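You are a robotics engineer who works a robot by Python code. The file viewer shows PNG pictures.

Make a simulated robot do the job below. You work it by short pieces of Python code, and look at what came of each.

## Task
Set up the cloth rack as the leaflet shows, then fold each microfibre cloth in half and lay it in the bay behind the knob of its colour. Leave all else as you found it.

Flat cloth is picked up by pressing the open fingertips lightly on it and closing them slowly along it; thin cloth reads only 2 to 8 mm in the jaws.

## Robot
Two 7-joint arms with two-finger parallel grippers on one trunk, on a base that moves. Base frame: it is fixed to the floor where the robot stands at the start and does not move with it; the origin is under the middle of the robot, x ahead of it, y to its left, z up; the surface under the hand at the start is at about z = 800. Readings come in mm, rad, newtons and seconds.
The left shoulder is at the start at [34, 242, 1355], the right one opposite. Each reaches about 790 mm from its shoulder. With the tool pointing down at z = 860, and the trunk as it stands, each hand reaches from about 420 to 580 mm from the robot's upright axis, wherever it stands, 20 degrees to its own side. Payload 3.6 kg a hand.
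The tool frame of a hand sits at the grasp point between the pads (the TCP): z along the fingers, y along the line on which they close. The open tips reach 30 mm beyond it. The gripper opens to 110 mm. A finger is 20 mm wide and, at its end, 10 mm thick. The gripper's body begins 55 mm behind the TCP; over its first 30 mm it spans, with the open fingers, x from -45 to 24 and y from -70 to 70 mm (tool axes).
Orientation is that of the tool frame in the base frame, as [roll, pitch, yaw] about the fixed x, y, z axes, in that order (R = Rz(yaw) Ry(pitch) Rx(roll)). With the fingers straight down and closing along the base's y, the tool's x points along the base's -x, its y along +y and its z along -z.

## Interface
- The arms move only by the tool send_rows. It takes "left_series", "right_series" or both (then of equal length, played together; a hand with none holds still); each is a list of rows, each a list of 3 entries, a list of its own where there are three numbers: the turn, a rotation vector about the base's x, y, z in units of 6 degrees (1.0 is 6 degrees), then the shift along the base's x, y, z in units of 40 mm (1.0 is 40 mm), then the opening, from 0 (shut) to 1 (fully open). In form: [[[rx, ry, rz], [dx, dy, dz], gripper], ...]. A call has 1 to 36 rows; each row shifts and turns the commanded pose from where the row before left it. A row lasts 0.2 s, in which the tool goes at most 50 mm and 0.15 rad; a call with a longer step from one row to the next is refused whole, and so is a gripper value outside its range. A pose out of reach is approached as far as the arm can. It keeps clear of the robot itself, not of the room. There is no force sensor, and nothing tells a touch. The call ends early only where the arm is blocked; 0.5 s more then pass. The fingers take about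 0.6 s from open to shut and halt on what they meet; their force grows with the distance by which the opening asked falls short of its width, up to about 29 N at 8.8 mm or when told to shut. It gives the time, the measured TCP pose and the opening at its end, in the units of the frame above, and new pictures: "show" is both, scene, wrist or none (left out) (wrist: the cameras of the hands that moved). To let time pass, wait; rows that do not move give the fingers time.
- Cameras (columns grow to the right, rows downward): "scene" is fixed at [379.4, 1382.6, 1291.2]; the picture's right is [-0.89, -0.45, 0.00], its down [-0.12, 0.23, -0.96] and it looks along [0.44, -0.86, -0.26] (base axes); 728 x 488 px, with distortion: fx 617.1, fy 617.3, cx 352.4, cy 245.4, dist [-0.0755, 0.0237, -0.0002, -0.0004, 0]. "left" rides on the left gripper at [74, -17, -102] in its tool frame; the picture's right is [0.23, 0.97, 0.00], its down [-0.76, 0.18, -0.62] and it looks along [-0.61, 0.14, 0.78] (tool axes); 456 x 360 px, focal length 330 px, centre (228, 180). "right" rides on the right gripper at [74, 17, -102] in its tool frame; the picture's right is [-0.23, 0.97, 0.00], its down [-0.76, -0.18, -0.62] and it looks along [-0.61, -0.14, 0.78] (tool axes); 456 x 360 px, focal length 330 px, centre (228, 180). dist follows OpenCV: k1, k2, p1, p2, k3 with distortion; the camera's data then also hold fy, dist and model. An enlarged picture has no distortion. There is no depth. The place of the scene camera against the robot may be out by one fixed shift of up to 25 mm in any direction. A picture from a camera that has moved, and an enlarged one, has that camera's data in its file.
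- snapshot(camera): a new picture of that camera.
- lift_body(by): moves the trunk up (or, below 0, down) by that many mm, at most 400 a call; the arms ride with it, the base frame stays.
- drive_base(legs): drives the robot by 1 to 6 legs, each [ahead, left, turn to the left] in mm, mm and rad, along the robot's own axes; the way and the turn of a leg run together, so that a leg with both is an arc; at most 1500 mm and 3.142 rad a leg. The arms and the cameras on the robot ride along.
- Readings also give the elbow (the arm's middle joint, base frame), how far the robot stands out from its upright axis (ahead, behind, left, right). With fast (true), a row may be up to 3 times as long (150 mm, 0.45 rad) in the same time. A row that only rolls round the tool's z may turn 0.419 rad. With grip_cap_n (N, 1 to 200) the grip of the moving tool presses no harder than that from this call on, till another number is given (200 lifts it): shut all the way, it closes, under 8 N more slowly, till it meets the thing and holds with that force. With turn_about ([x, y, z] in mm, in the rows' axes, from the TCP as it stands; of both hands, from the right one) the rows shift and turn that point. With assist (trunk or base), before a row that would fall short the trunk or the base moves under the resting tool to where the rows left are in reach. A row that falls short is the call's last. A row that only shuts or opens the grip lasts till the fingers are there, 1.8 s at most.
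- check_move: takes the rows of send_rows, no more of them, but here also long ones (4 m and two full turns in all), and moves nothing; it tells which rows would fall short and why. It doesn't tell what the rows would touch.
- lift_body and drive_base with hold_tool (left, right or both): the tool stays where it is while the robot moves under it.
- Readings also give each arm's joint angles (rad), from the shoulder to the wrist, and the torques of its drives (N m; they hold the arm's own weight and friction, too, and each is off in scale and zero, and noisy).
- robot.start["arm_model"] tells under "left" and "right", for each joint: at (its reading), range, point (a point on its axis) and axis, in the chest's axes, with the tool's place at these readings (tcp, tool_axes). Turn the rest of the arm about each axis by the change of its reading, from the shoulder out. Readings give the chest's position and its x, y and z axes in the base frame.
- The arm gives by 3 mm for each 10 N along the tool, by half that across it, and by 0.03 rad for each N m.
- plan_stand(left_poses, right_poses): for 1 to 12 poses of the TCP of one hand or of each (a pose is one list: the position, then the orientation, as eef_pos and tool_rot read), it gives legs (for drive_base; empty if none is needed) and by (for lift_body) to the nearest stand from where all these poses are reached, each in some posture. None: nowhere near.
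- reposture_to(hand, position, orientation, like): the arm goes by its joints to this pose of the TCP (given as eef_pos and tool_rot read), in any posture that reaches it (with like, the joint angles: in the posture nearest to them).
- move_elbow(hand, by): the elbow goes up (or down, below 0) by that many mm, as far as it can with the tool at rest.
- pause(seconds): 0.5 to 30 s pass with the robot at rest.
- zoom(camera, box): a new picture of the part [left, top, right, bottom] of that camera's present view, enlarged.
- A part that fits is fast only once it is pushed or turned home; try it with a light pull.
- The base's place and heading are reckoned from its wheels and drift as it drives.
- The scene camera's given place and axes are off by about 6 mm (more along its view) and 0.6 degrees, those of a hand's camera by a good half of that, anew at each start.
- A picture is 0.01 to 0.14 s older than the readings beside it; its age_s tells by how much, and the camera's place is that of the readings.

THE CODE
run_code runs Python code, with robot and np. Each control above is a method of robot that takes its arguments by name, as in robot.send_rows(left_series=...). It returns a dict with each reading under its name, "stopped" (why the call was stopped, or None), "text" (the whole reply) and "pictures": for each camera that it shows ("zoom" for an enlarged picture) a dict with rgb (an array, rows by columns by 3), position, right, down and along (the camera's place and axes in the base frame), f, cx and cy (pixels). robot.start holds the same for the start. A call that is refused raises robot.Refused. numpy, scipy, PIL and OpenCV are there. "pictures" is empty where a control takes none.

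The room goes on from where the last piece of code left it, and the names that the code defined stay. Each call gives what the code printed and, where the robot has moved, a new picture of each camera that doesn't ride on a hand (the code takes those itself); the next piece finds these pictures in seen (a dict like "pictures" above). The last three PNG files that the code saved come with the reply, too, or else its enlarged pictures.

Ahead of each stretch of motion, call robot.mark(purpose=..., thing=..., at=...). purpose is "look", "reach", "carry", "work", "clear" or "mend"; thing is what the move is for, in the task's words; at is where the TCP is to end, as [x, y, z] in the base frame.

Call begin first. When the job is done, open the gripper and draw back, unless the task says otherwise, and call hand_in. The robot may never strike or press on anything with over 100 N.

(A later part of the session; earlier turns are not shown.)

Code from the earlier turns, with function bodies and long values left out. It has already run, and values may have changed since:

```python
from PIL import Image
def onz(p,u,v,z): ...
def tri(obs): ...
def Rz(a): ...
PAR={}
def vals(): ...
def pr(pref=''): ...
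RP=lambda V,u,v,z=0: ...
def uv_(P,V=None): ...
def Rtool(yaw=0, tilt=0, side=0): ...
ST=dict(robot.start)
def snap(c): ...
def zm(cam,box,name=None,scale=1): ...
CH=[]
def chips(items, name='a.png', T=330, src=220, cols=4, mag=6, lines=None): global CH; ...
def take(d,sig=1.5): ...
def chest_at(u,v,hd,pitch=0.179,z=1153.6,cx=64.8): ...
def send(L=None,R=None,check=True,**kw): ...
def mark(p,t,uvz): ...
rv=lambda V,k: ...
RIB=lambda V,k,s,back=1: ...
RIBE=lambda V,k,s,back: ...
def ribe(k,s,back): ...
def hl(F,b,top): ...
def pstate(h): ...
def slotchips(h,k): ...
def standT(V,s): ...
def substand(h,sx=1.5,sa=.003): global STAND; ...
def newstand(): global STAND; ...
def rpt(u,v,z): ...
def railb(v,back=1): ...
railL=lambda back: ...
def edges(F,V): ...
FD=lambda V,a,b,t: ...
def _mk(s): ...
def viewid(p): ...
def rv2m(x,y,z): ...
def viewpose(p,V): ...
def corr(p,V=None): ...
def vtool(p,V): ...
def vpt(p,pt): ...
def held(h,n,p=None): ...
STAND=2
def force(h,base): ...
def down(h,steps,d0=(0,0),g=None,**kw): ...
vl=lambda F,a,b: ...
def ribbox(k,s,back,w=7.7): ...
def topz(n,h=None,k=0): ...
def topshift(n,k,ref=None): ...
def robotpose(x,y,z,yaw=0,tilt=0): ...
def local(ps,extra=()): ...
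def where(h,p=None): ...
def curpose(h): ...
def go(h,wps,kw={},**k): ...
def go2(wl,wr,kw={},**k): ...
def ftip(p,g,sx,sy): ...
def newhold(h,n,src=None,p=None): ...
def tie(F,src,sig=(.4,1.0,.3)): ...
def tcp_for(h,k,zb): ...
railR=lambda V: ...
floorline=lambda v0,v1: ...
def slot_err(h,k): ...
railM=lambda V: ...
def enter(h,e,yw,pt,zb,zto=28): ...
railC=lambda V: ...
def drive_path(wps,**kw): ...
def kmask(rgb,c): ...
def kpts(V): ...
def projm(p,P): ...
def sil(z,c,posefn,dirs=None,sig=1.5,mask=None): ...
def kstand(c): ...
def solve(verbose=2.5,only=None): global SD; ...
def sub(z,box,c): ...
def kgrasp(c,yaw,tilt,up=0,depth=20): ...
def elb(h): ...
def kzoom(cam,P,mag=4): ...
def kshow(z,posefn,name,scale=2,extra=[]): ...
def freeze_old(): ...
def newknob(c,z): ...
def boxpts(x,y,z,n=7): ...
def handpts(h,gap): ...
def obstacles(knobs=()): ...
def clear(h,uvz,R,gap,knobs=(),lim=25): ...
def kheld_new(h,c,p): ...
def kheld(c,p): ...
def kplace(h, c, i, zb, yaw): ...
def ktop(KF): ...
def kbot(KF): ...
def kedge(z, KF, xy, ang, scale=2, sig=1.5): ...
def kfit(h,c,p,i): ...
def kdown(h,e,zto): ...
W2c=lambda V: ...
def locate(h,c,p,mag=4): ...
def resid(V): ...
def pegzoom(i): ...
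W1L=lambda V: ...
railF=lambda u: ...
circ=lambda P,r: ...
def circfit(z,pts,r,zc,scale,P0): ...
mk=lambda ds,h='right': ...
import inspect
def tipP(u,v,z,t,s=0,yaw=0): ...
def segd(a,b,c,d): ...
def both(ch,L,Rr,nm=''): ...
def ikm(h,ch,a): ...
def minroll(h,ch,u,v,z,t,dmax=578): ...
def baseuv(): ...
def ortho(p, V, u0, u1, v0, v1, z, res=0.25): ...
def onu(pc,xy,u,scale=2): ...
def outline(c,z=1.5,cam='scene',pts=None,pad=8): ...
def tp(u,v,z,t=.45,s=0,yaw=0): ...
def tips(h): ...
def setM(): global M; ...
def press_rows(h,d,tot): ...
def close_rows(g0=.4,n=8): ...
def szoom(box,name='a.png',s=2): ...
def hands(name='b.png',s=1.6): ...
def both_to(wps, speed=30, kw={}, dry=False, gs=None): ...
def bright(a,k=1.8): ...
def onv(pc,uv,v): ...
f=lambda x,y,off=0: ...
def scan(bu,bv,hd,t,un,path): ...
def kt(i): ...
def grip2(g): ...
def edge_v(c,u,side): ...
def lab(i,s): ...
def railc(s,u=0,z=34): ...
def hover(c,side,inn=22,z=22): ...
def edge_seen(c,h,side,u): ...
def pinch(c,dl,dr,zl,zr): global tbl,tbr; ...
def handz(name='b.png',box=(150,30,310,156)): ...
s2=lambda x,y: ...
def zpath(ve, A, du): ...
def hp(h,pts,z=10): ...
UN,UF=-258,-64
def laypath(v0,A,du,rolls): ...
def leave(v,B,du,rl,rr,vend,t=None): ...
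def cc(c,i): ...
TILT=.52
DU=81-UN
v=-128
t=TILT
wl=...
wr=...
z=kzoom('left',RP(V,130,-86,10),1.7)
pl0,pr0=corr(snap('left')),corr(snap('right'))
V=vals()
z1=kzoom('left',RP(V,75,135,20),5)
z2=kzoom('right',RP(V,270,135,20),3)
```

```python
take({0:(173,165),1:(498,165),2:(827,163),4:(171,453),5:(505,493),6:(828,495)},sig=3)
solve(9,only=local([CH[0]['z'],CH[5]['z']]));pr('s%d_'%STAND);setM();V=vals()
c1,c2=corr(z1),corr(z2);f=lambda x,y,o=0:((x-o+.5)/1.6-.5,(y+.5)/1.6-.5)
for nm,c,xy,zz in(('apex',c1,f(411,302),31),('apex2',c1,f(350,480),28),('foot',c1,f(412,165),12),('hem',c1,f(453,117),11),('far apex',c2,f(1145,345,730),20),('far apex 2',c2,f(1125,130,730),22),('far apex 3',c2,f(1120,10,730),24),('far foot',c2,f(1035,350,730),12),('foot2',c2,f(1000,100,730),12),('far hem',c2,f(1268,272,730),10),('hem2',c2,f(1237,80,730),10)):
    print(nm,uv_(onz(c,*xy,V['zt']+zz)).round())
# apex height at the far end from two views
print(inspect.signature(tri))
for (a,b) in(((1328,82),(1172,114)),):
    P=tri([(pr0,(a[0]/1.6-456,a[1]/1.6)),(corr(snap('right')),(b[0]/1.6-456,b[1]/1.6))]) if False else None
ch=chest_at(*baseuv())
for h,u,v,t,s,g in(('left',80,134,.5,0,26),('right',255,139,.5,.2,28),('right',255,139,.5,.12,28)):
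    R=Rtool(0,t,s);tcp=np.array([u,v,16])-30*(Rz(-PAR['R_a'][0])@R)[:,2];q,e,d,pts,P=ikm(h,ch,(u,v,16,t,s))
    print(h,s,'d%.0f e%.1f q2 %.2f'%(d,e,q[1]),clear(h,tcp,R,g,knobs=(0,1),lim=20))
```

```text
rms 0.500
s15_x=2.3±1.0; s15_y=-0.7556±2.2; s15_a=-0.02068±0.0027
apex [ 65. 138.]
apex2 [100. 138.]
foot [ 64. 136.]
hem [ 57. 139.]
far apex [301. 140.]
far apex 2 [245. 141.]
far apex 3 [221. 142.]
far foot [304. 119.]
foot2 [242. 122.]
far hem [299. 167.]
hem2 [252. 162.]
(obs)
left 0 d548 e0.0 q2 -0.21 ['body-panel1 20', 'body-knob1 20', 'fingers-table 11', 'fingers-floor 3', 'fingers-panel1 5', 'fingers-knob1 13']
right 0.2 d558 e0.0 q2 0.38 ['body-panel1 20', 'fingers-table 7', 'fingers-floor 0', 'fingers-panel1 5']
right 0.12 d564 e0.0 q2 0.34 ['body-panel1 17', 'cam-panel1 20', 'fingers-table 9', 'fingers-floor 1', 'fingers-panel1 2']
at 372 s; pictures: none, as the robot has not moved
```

```python
UN,UF=78,255;TILT=.5
wl=[(*tp(55,132,110,.49,.04),.2),(*tp(UN,137,58,.5,.05),.19,24),(*tp(UN,137,25,.5,.05),.19,14)]
wr=[(*tp(235,130,105,.49,.08),.24),(*tp(UF,135,55,.5,.1),.24,24),(*tp(UF,136,21,.5,.09),.24,14)]
go2(wl,wr,speed=32);print(tips('left'),tips('right'))
tbr=list(ST['right_joint torques']);handz('a.png',(130,20,330,178))
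```

```text
t=375.3 rows 10   chest z 1151.5
left uvz 61.0 136.0 50.2  yaw -0.0033 tilt 0.5019 side 0.0485 gap 21.3 q [ 1.21 -0.23 -1.25  1.1   0.99 -1.64  1.31]
right uvz 239.4 132.8 44.9  yaw 0.0034 tilt 0.4990 side 0.0893 gap 26.0 q [ 1.22  0.25 -0.83  0.92  0.93 -1.49  1.27]
[ 75.4 137.4  23.9] [253.7 135.5  18.6]
at 375 s; pictures: scene, a.png
```

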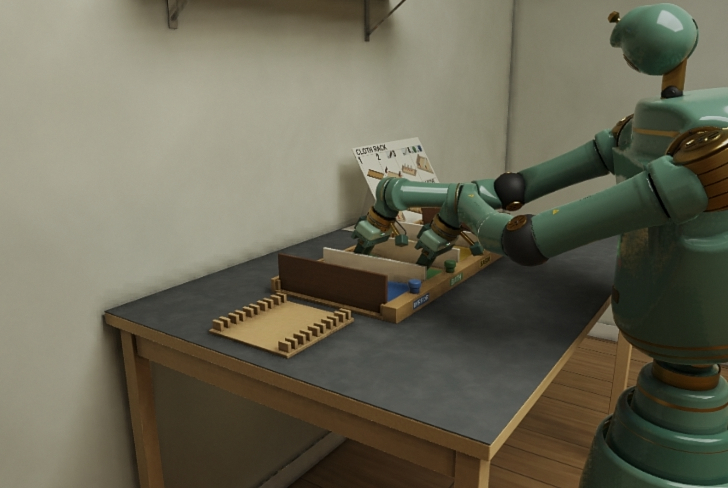

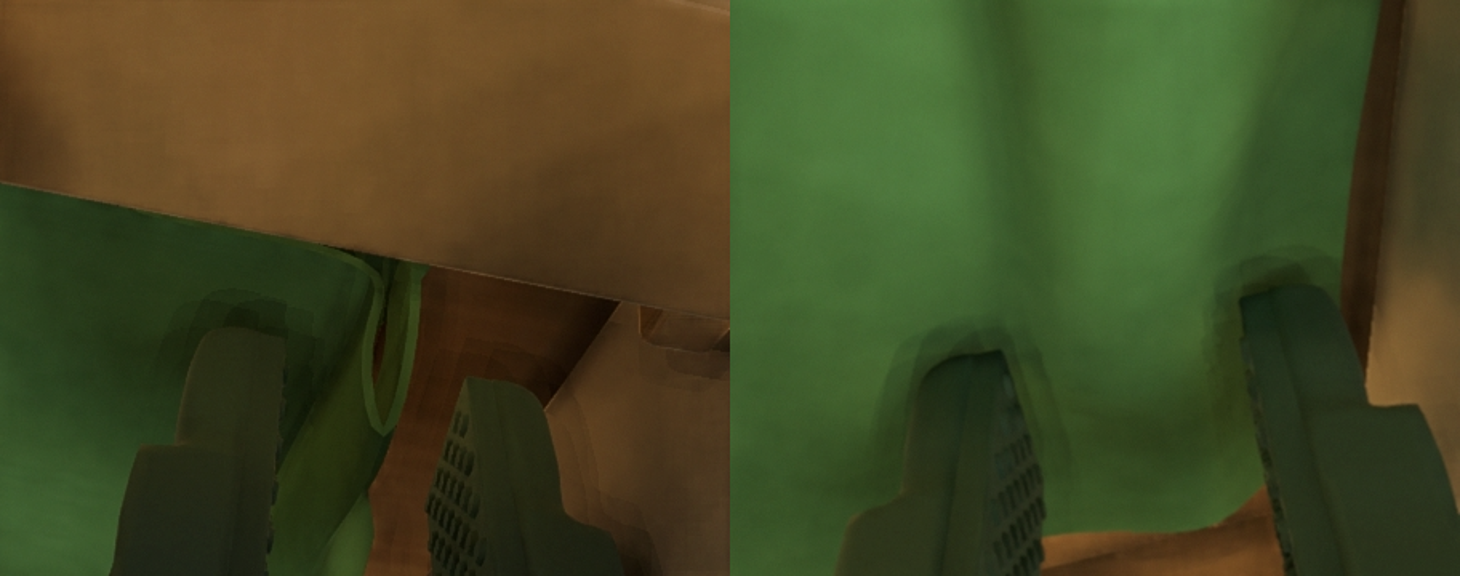

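```python
n=7;gl=np.linspace(.19,0,n+1)[1:];gr=np.linspace(.24,0,n+1)[1:]
L=mk([(0,0,-.5),(0,0,-.5)],'left')+[[[0.,0.,0.],[0.,0.,.1/40],float(g)] for g in gl]
R_=mk([(0,0,-2.5),(0,0,-2)],'right')+[[[0.,0.,0.],[0.,0.,.1/40],float(g)] for g in gr]
send(L,R_,check=False);force('right',tbr);print(tips('left'),tips('right'))
handz('a.png',(130,20,330,178))
```

```text
t=388.3 rows 9   chest z 1151.5
left uvz 62.3 136.4 49.4  yaw -0.0022 tilt 0.4995 side 0.0466 gap 2.7 q [ 1.21 -0.23 -1.25  1.09  0.99 -1.63  1.31]
right uvz 240.3 134.6 43.5  yaw 0.0006 tilt 0.4972 side 0.0938 gap 1.9 q [ 1.22  0.25 -0.83  0.91  0.92 -1.48  1.27]
   push (u,v,z) N [-0.2  0.1 -0.8] dtau [-0.81  0.3  -0.18  0.47  0.09  0.01  0.02]
[ 76.7 137.8  23.1] [254.6 137.5  17.3]
at 388 s; pictures: scene, a.png
```

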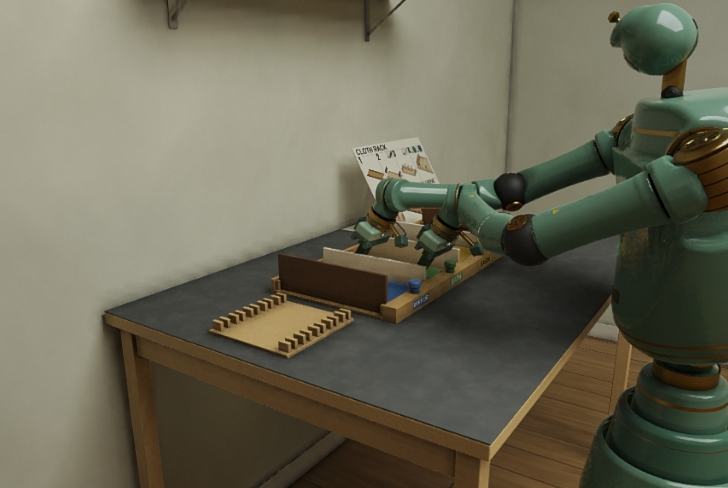

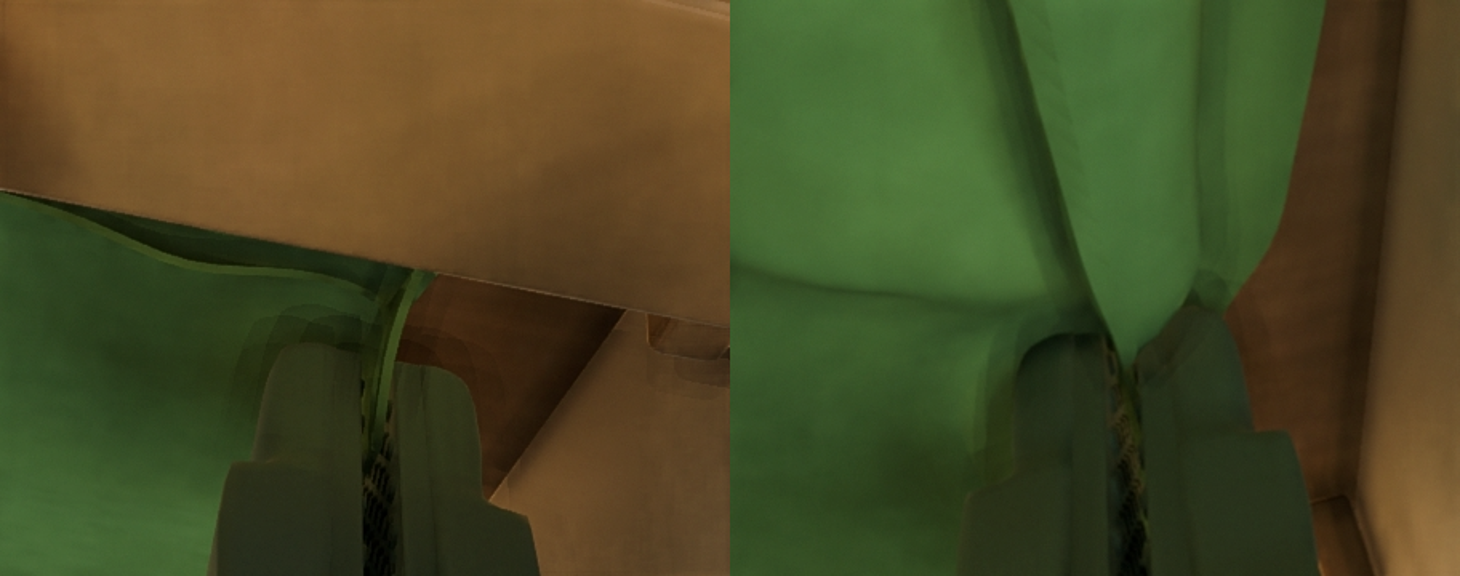

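```python
UN,UF=77,255
mark('mend','green cloth',(90,45,350))
pth=[(0,133,45,.04,.08,12),(0,118,150,0,.08,26),(-5,110,255,0,.1,28),(-65,90,318,-.05,.03,28),(-150,45,322,-.2,0,28)]
both_to(pth,dry=True);both_to(pth)
szoom([370,100,590,280],'a.png');hands()
```

```text
19 every row is in reach
t=392.6 rows 19   chest z 1152.3
left uvz -85.8 50.9 351.0  yaw -0.0014 tilt 0.4987 side -0.1989 gap 2.7 q [ 1.84 -0.19 -1.1   1.69  1.98 -2.15  2.07]
right uvz 89.2 45.0 348.4  yaw 0.0042 tilt 0.4998 side -0.0047 gap 1.9 q [ 1.92  0.74 -1.24  1.81  2.23 -2.46  2.3 ]
[-72.3  44.5 325.7] [103.3  44.9 322.2]
at 394 s; pictures: scene, a.png, b.png
```

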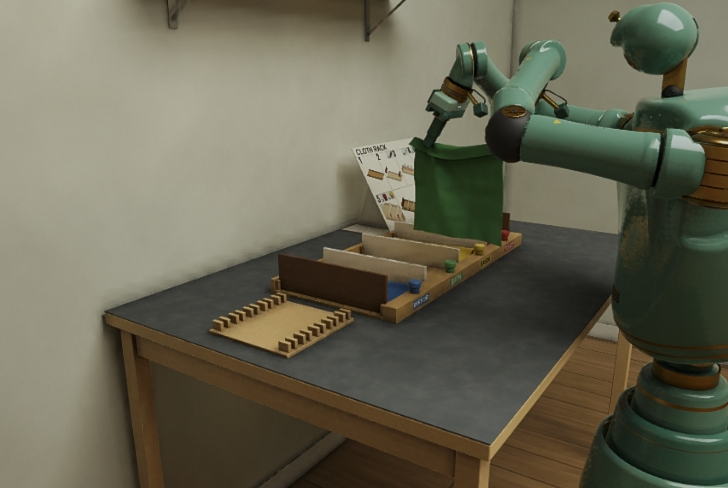

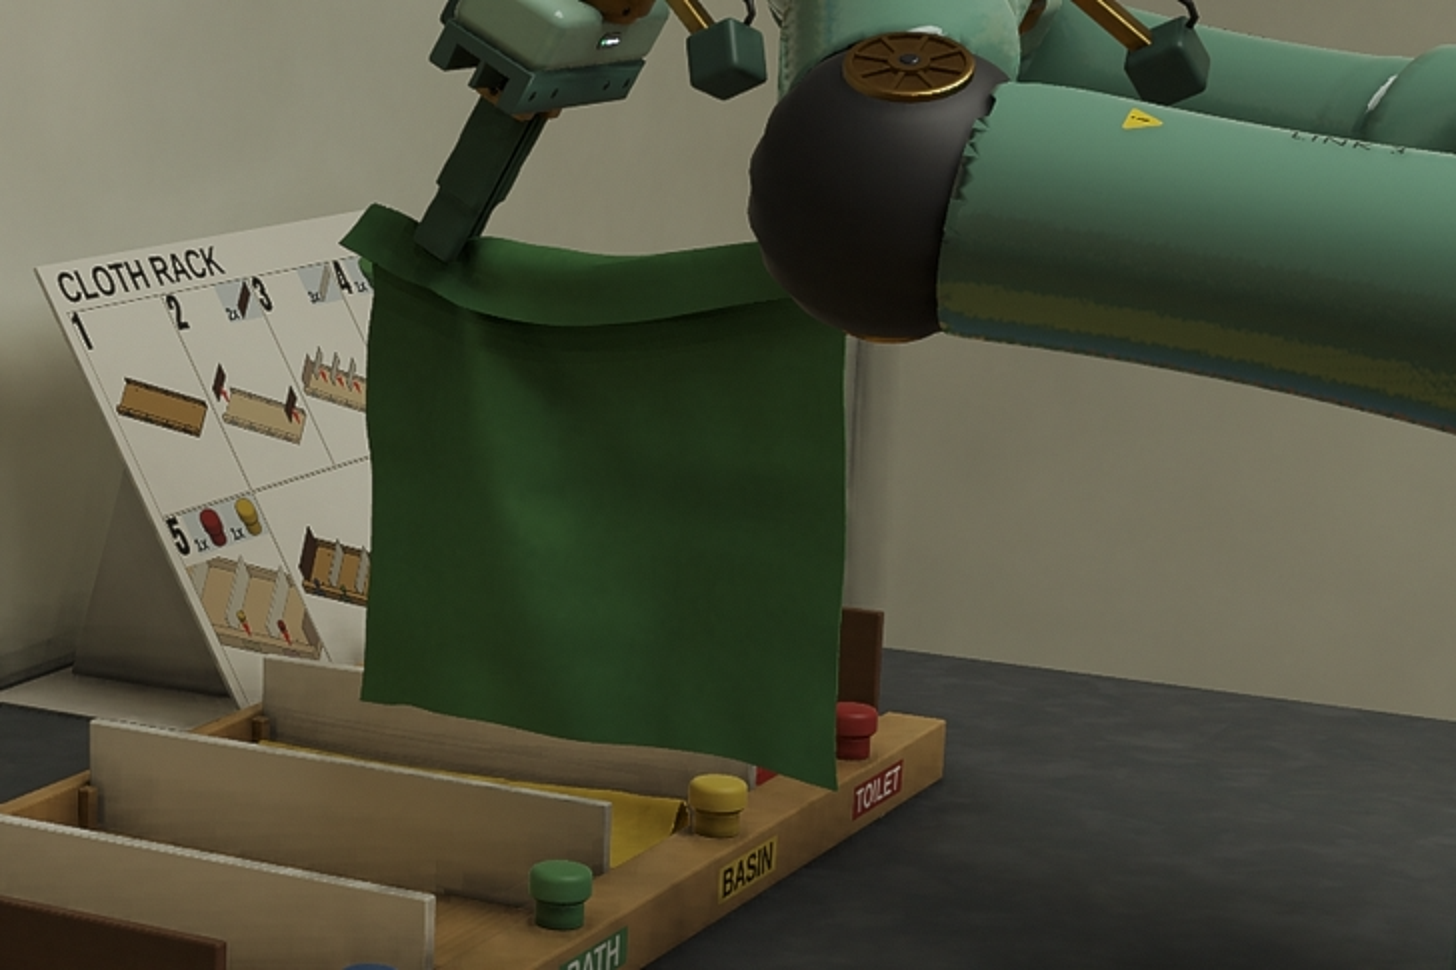

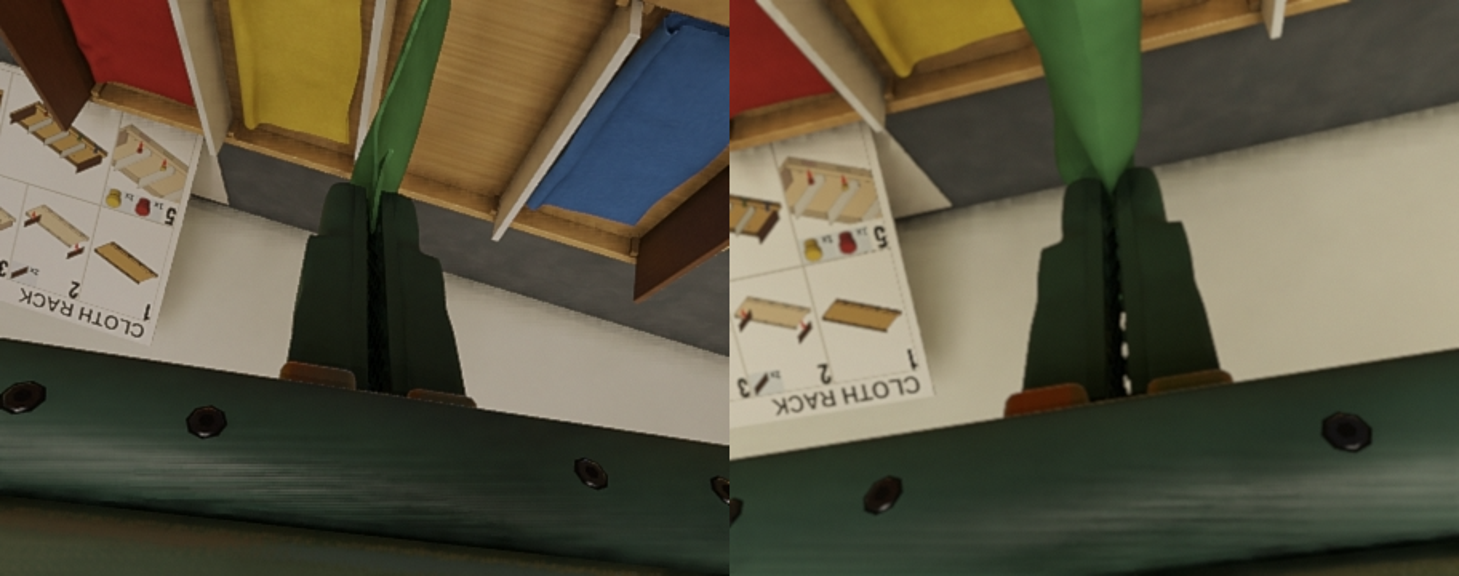

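```python
V=vals();zc=corr(zm('scene',[370,100,590,280]))
for nm,xy,v in(('bot far',(361,699),45),('bot near',(837,791),45),('ridge far',(375,204),45),('near edge top',(845,340),45)):print(nm,onv(zc,s2(*xy),v))
mark('mend','green cloth',(-95,215,48))
r=drive_path([(-690,45,.405)]);print(baseuv(),tips('left'),tips('right'));setM()
UN,UF=-262,-84
pth=[(0,5,280,-.3,0,26),(0,-3,240,-.33,0,20),(0,22,215,-.25,0,20),(0,110,130,0,.1,28),(0,195,48,.15,.3,24),(0,224,22,.2,.36,12)]
both_to(pth,dry=True)
for w in pth[-2:]:
  for h,u,s in(('left',UN,w[3]),('right',UF,w[4])):
    R=Rtool(0,TILT,s);tcp=np.array([u,w[1],w[2]])-30*(Rz(-PAR['R_a'][0])@R)[:,2];print(w[1:3],h,s,clear(h,tcp,R,16,knobs=(0,1),lim=30))
hands()
```

```text
bot far [141.7  45.  111.3]
bot near [-92.   45.  102.6]
ridge far [139.8  45.  340.7]
near edge top [-83.5  45.  295.9]
[[-170.17   66.01   -0.  ]] goal 104.27994692253135 89.77334769149182 0.2951899138860476
t 396.6 stopped None
left [521.5, 43.9, 1149.0] [-2.944, 0.503, 3.027] gap 2.7 q [1.838, -0.185, -1.103, 1.689, 1.983, -2.157, 2.073] elbow [424.4, 353.1, 1186.5]
right [694.1, 16.7, 1148.8] [-3.138, 0.502, 3.034] gap 1.9 q [1.913, 0.738, -1.237, 1.817, 2.224, -2.454, 2.3] elbow [541.5, -229.9, 1200.4]
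base [101.9, 88.6, 0.295] chest [163.4, 108.4, 1152.4] [0.9424, 0.282, -0.1797] out [572.0, 312.0, 304.0, 503.0] [-266.0, 497.0]
[]
[-692.24   43.57    0.41] [-255.7   38.4  324.5] [-79.7  37.  321.4]
21 every row is in reach
(195, 48) left 0.15 []
(195, 48) right 0.3 []
(224, 22) left 0.2 ['fingers-table 14']
(224, 22) right 0.36 ['fingers-table 12']
at 397 s; pictures: scene, b.png
```

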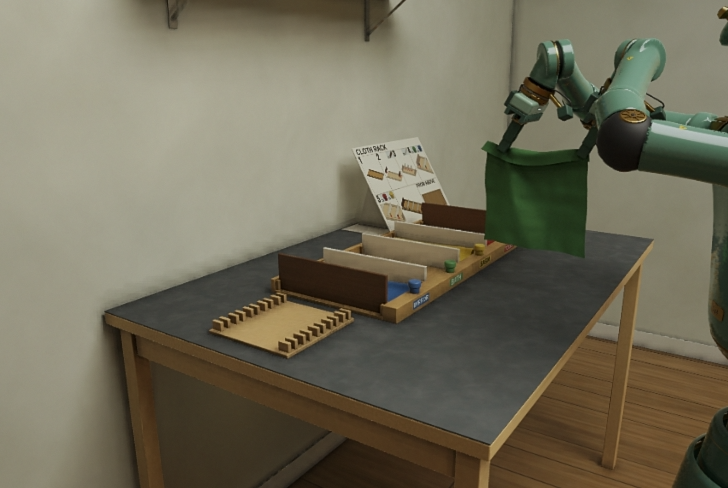

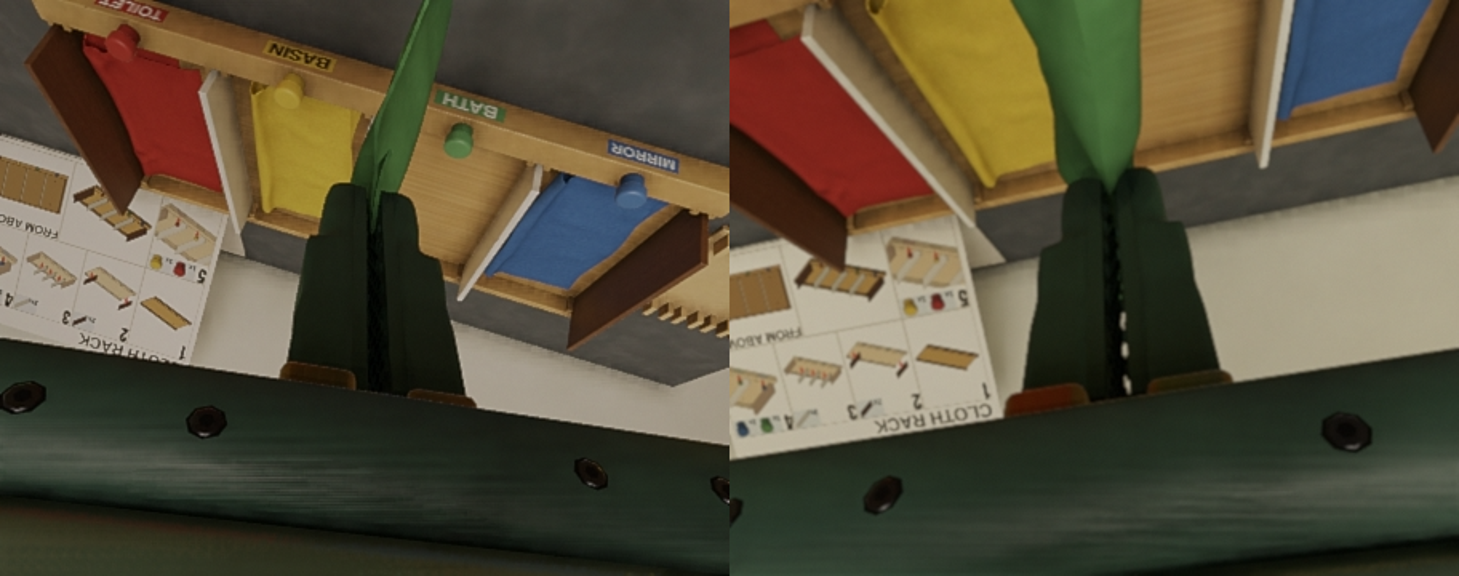

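```python
UN,UF=-263,-82
pth=[(0,8,275,-.3,0,26),(0,-3,232,-.33,0,20),(0,22,207,-.25,0,20),(0,110,124,0,.1,28),(0,193,48,.15,.3,24),(0,220,29,.2,.36,14),(0,214,21,.2,.36,8)]
both_to(pth)
grip2(.2)
UN,UF=-258,-64;TILT=.45
wl=[(*tp(-264,212,48,.49,.17),.25,14),(*tp(UN,165,62,.46,.05),.385,22),(*tp(UN,122,45,.45,0),.385,20)]
wr=[(*tp(-81,212,48,.49,.32),.25,14),(*tp(-70,165,62,.46,.12),.385,22),(*tp(UF,122,45,.45,0),.385,20)]
mark('mend','green cloth',(-77,122,32))
go2(wl,wr);print(tips('left'),tips('right'))
szoom([425,235,625,365],'a.png');hands()
```

```text
t=403.6 rows 21   chest z 1153.6
left uvz -276.6 207.7 47.3  yaw -0.0038 tilt 0.4997 side 0.1989 gap 2.7 q [ 1.31  0.21 -1.62  1.93  1.28 -2.05  2.02]
right uvz -95.7 203.3 43.7  yaw -0.0044 tilt 0.5012 side 0.3619 gap 1.9 q [ 1.14  0.43 -1.18  1.58  1.   -1.45  1.8 ]
[-262.5  213.6   21.5] [-82.1 213.8  19.1]
t=404.9 rows 1   chest z 1153.6
left uvz -276.5 207.5 47.2  yaw -0.0035 tilt 0.4991 side 0.1987 gap 21.5 q [ 1.31  0.21 -1.62  1.93  1.28 -2.05  2.02]
right uvz -96.1 203.1 45.1  yaw -0.0060 tilt 0.5016 side 0.3641 gap 21.9 q [ 1.14  0.42 -1.18  1.58  1.01 -1.45  1.79]
t=407.1 rows 9   chest z 1153.6
left uvz -272.4 120.8 70.9  yaw -0.0015 tilt 0.4508 side 0.0064 gap 42.7 q [ 1.31  0.04 -1.53  1.84  1.34 -1.96  1.97]
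right uvz -77.4 123.6 73.8  yaw 0.0064 tilt 0.4432 side -0.0032 gap 42.2 q [ 1.25  0.48 -1.2   1.59  1.34 -1.97  2.  ]
[-259.3  120.9   43.9] [-64.6 123.6  46.7]
at 407 s; pictures: scene, a.png, b.png
```

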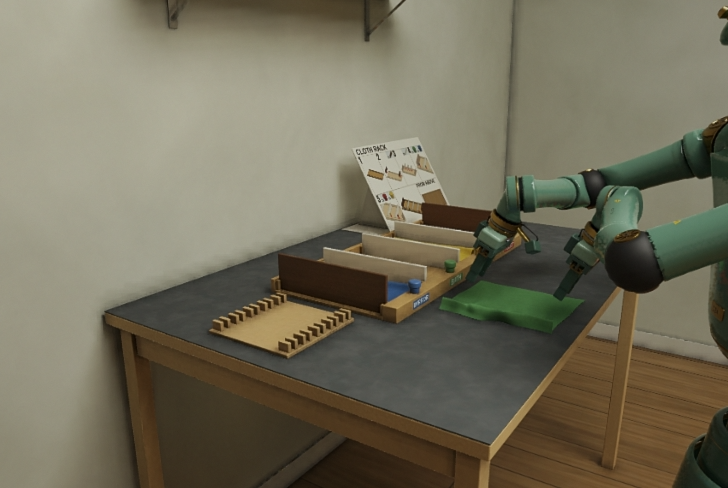

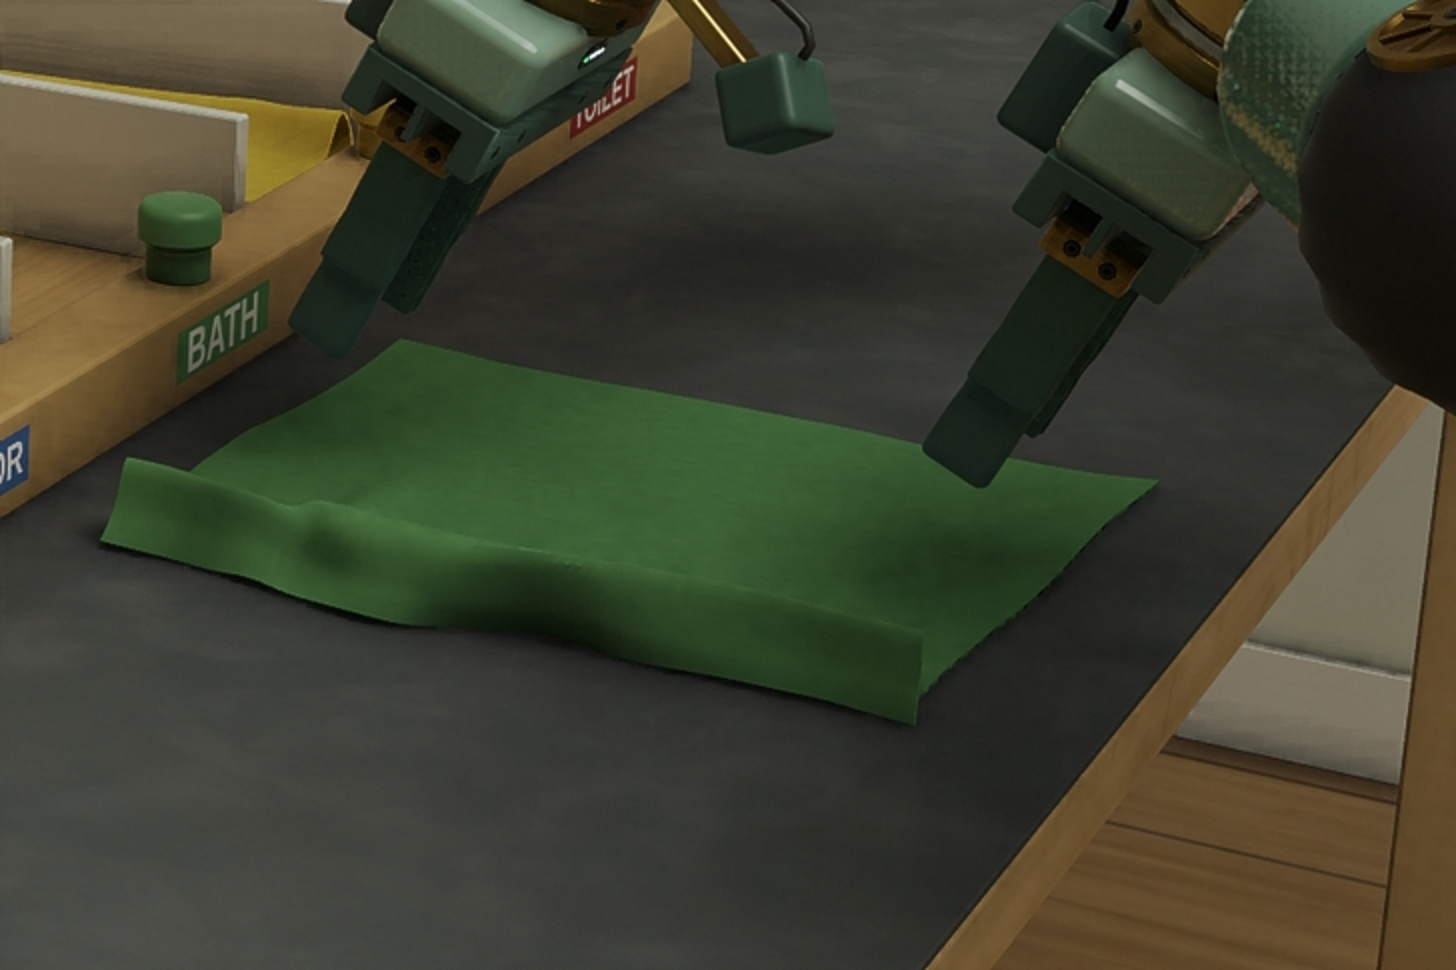

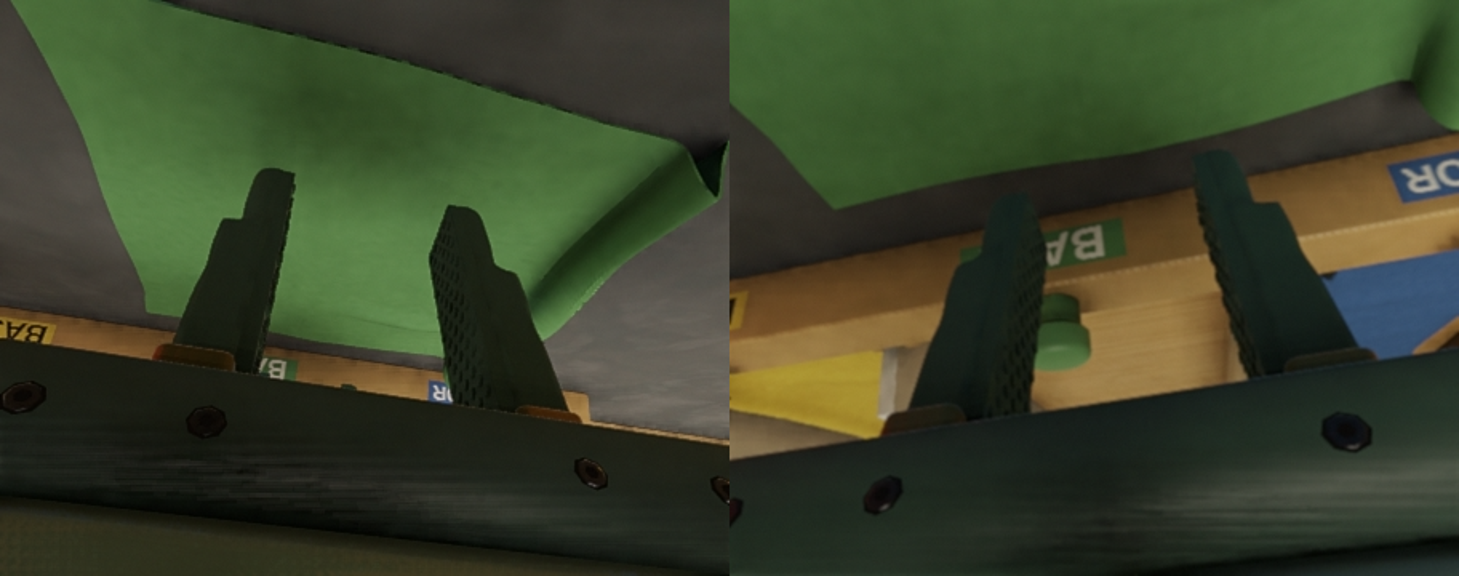

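```python
V=vals();zc=corr(zm('scene',[425,235,625,365]))
for nm,xy in(('far R',(402,339)),('near R',(1158,481)),('near edge',(1030,603)),('far edge',(240,437))):print(nm,uv_(onz(zc,*s2(*xy),V['zt']+1.5)).round(1))
hp('left',[(146,311),(140,272),(80,130),(12,2),(160,3),(400,62),(680,143)],1.5);hp('right',[(836,209),(731,103),(1120,155),(1410,80)],1.5)
freeze_old()
chips([('right','lab1+',lab(1,1)),('right','lab0-',lab(0,-1)),('left','lab2+',lab(2,1)),('left','lab0-',lab(0,-1))],'a.png',T=330,src=300,mag=4)
```

```text
far R [-34.   14.8]
near R [-282.9   13. ]
near edge [-278.6  135.1]
far edge [-29.9 133.9]
left (146, 311) [-38.  13.]
left (140, 272) [-100.   19.]
left (80, 130) [-218.   18.]
left (12, 2) [-269.   13.]
left (160, 3) [-280.   55.]
left (400, 62) [-279.  123.]
left (680, 143) [-274.  220.]
right (836, 209) [-35.  13.]
right (731, 103) [-90.  18.]
right (1120, 155) [-30. 125.]
right (1410, 80) [-36. 223.]
at 407 s; pictures: a.png
```

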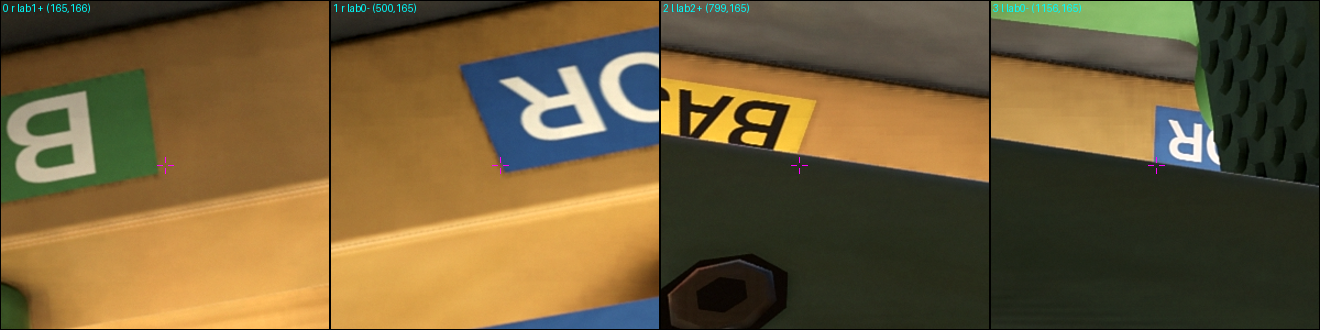

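```python
UN,UF=-253,-60;OP=.385
go2([(*tp(UN,151,22),OP)],[(*tp(UF,154,22),OP)],speed=20);print(tips('left'),tips('right'))
tl,tr=tips('left'),tips('right')
pinch('green',(0,.6*(151-tl[1])),(0,.6*(154-tr[1])),19.3+.5*(tl[2]-22),20+.5*(tr[2]-22))
szoom([425,235,625,365],'a.png');handz()
```

```text
t=408.4 rows 4   chest z 1153.6
left uvz -267.1 152.4 49.7  yaw 0.0030 tilt 0.4499 side -0.0082 gap 42.7 q [ 1.26  0.13 -1.53  1.84  1.26 -1.85  1.85]
right uvz -72.4 154.6 46.4  yaw -0.0057 tilt 0.4502 side 0.0011 gap 42.2 q [ 1.24  0.37 -1.22  1.44  1.24 -1.88  1.95]
[-254.   152.2   22.7] [-59.4 154.6  19.4]
t=409.4 rows 4   chest z 1154.0
left uvz -266.3 151.2 34.0  yaw 0.0018 tilt 0.4553 side -0.0083 gap 42.7 q [ 1.23  0.14 -1.54  1.81  1.2  -1.81  1.82]
right uvz -72.5 153.0 32.5  yaw -0.0049 tilt 0.4570 side 0.0020 gap 42.4 q [ 1.22  0.37 -1.23  1.42  1.19 -1.83  1.93]
   push (u,v,z) N [-0.8  0.7 -7.8] dtau [-2.41  1.18 -2.72 -1.85  0.8   0.03  0.08]
   push (u,v,z) N [-1.   0.4 -7.3] dtau [-4.26 -1.23 -3.19 -0.59  0.62  0.15  0.08]
t=413.6 rows 10   chest z 1152.0
left uvz -265.6 152.5 33.8  yaw 0.0035 tilt 0.4506 side -0.0022 gap 2.4 q [ 1.24  0.13 -1.54  1.81  1.2  -1.82  1.82]
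right uvz -73.6 152.6 32.7  yaw -0.0047 tilt 0.4614 side 0.0028 gap 2.1 q [ 1.21  0.37 -1.22  1.43  1.19 -1.83  1.94]
[-252.5  152.5    6.8] [-60.2 152.6   5.8]
at 414 s; pictures: scene, a.png, b.png
```

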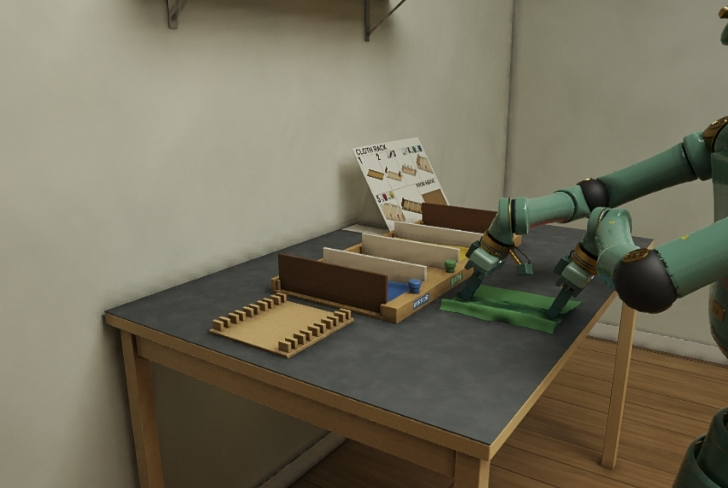

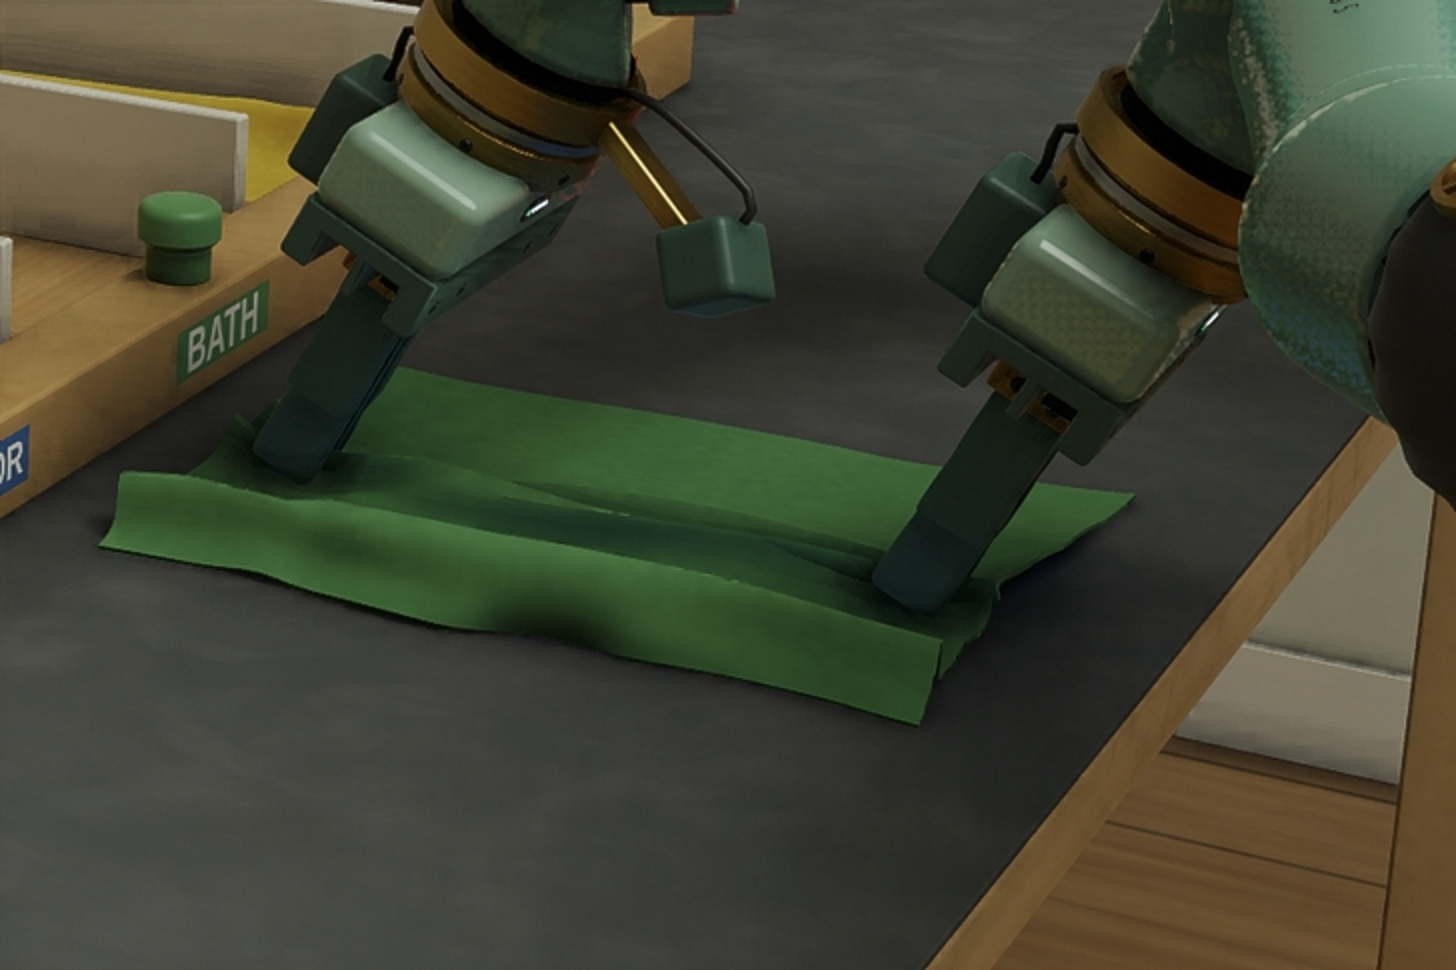

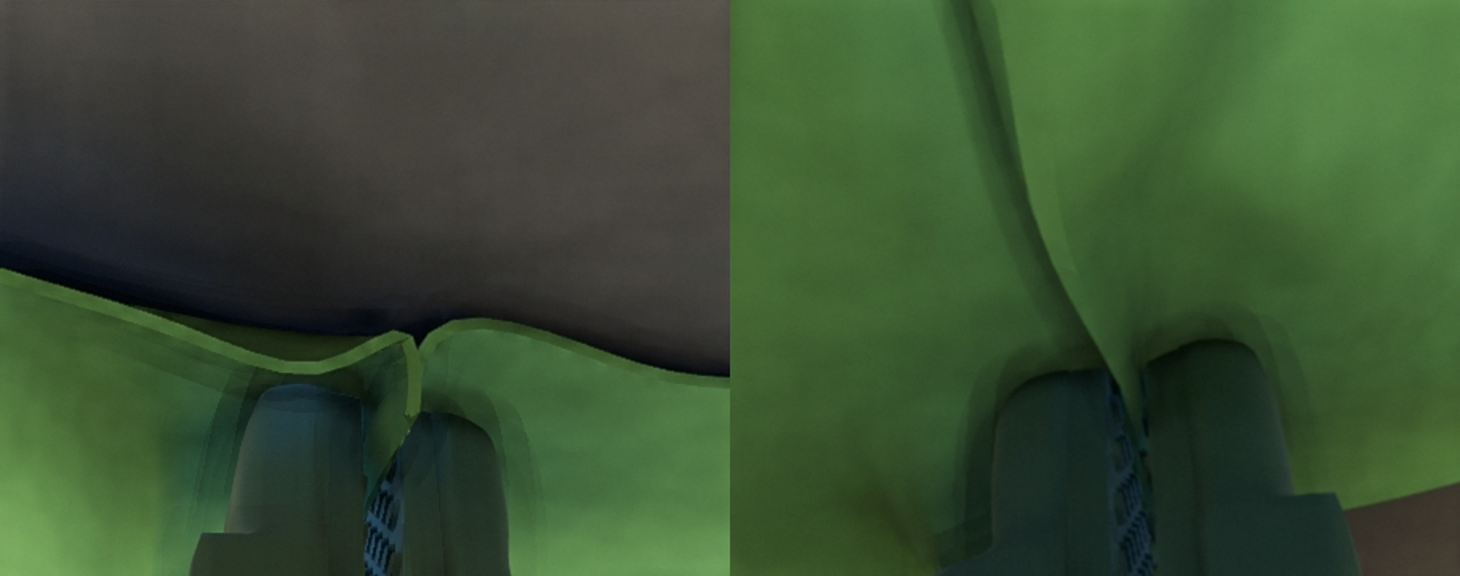

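```python
mark('work','green cloth',(45,158,250))
TILT=.47
both_to([(0,153,22,0,0,9),(0,154,120,0,0,22),(45,156,200,0,.15,26),(112,158,225,0,.28,26)])
szoom([380,150,610,300],'a.png');hands()
```

```text
t=417.0 rows 15   chest z 1152.9
left uvz -154.9 158.4 248.6  yaw 0.0073 tilt 0.4709 side -0.0052 gap 2.4 q [ 1.64 -0.06 -1.2   1.43  1.67 -2.04  1.63]
right uvz 40.3 149.8 248.2  yaw 0.0045 tilt 0.4632 side 0.2761 gap 2.1 q [ 1.55  0.36 -0.91  1.11  1.46 -1.81  1.44]
[-141.7  158.3  221.8] [ 53.3 157.9 222. ]
at 418 s; pictures: scene, a.png, b.png
```

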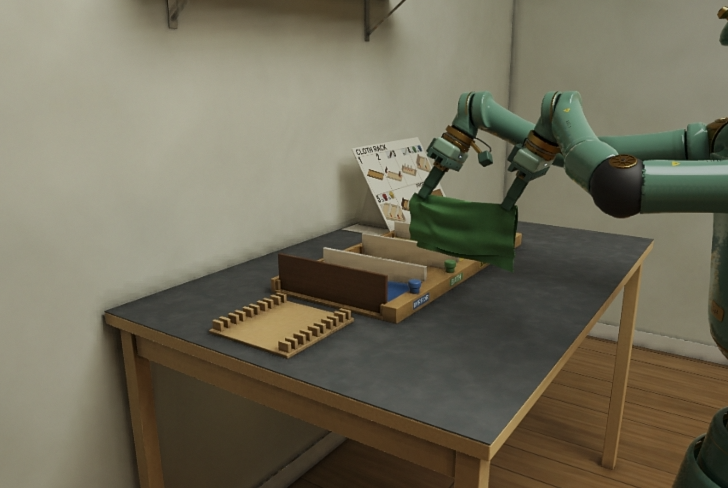

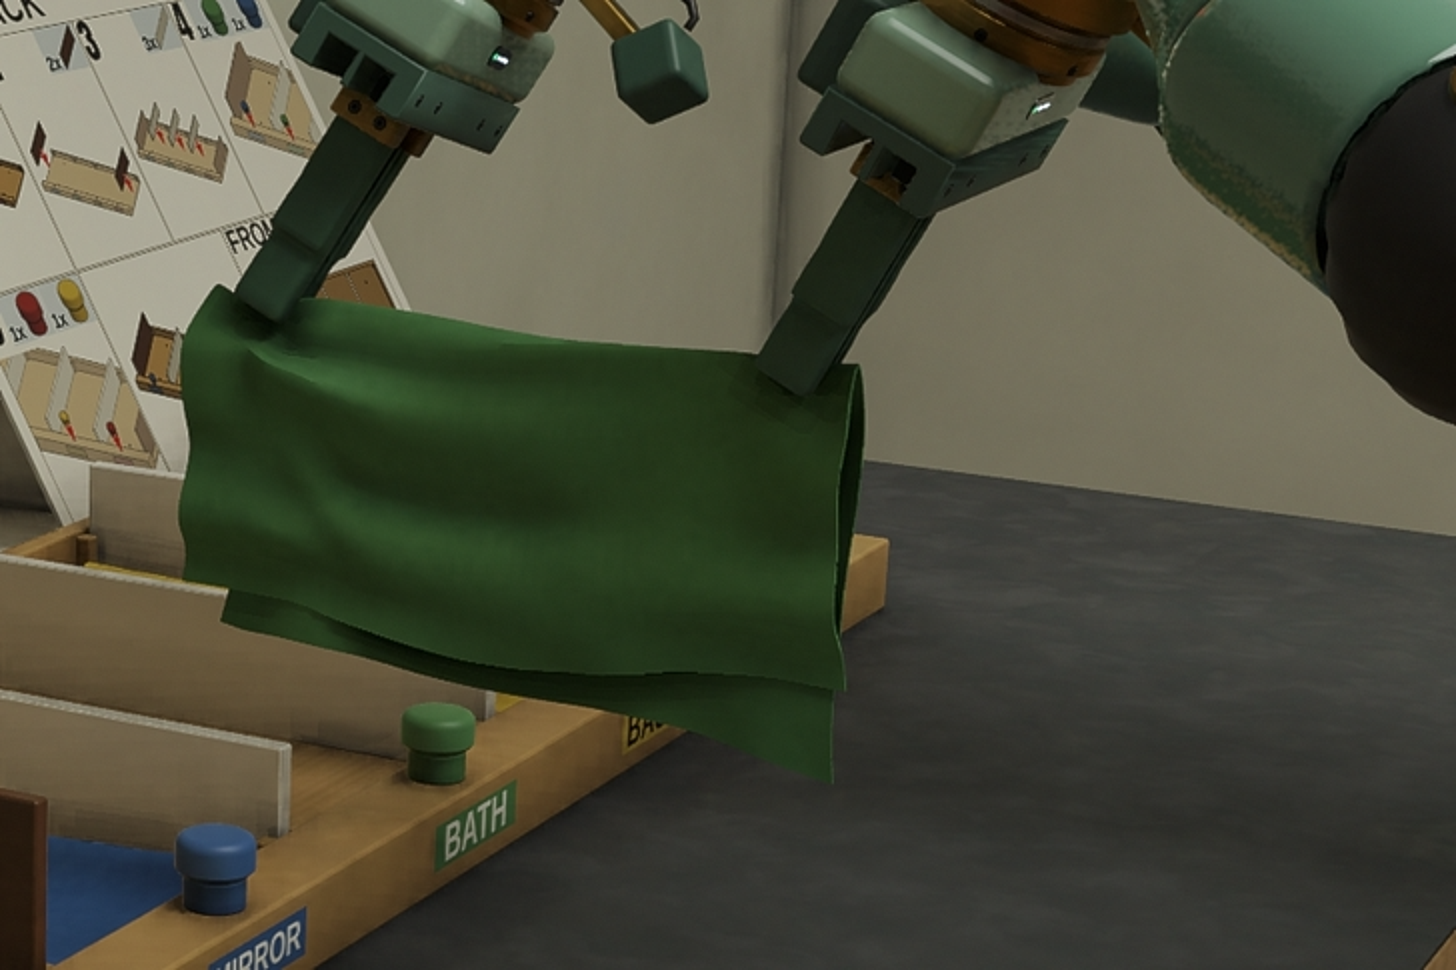

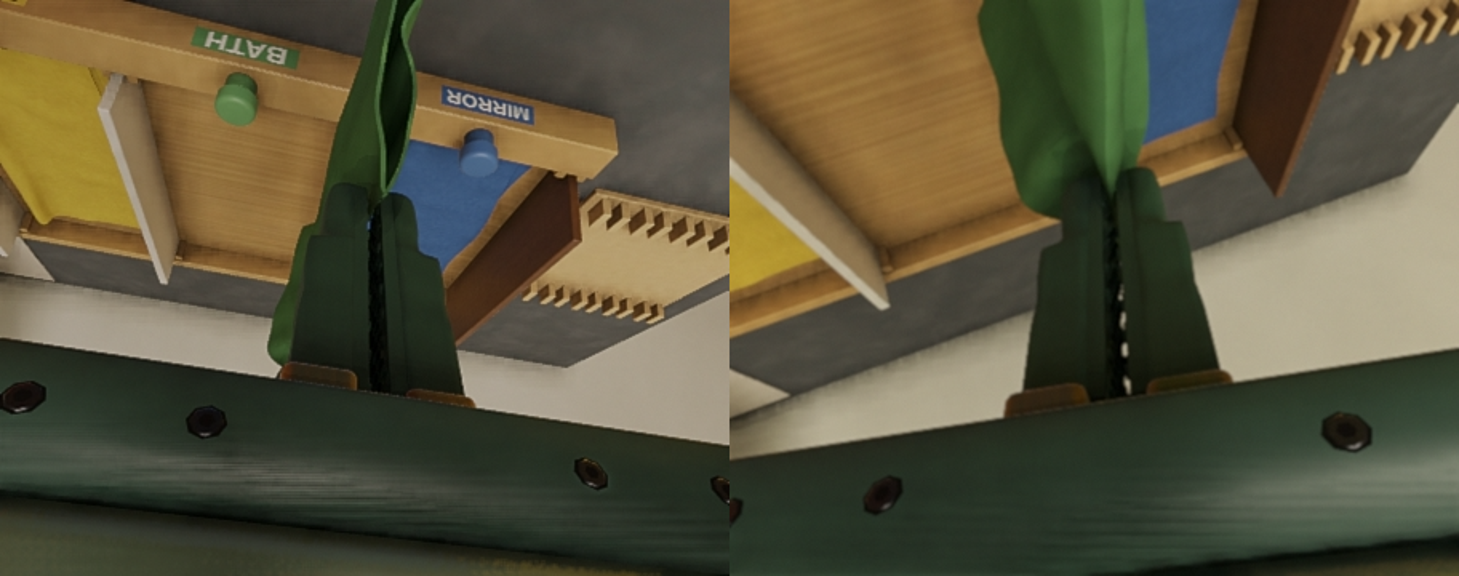

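```python
V=vals();zc=corr(zm('scene',[380,150,610,300]))
for nm,xy,v in(('short far',(184,578),163),('short mid',(520,668),160),('short near',(845,690),160),('long far',(221,621),150),('long mid',(500,688),150),('long near',(833,783),160),('ridge far',(218,285),158),('ridge near',(858,365),158)):print(nm,onv(zc,s2(*xy),v))
mark('carry','green cloth',(222,140,248))
r=drive_path([(-510,28,.405)]);print(baseuv(),tips('left'),tips('right'));setM()
freeze_old()
chips([('left','rib2+',ribe(2,1,1)),('left','rib3+',ribe(3,1,1)),('left','rib0-',ribe(0,-1,1)),('right','rib2+',ribe(2,1,1))],'a.png',T=330,src=300,mag=4)
hands()
```

```text
short far [ 84.3 163.  119.7]
short mid [-48.7 160.  106.1]
short near [-165.4  160.   117.3]
long far [ 75.6 150.  101.6]
long mid [-37.  150.   94.3]
long near [-163.4  160.    84.5]
ridge far [ 75.5 158.  228.9]
ridge near [-161.7  158.   226.6]
[[161.01 -85.89   0.  ]] goal 281.33277198705713 53.149624004918955 0.2951899138860476
t 421.1 stopped None
left [828.5, 110.4, 1046.4] [-3.139, 0.472, 3.035] gap 2.4 q [1.635, -0.059, -1.206, 1.431, 1.672, -2.035, 1.634] elbow [604.4, 353.3, 1123.8]
right [1021.9, 78.0, 1047.8] [2.87, 0.463, 3.038] gap 2.1 q [1.546, 0.367, -0.906, 1.117, 1.464, -1.812, 1.443] elbow [744.5, -153.0, 1104.1]
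base [280.6, 58.1, 0.295] chest [344.8, 73.1, 1152.7] [0.9425, 0.2813, -0.1803] out [740.0, 319.0, 300.0, 411.0] [-266.0, 497.0]
[]
[-511.27   32.84    0.41] [ 40.7 143.6 221. ] [235.7 143.  222. ]
at 421 s; pictures: scene, a.png, b.png
```

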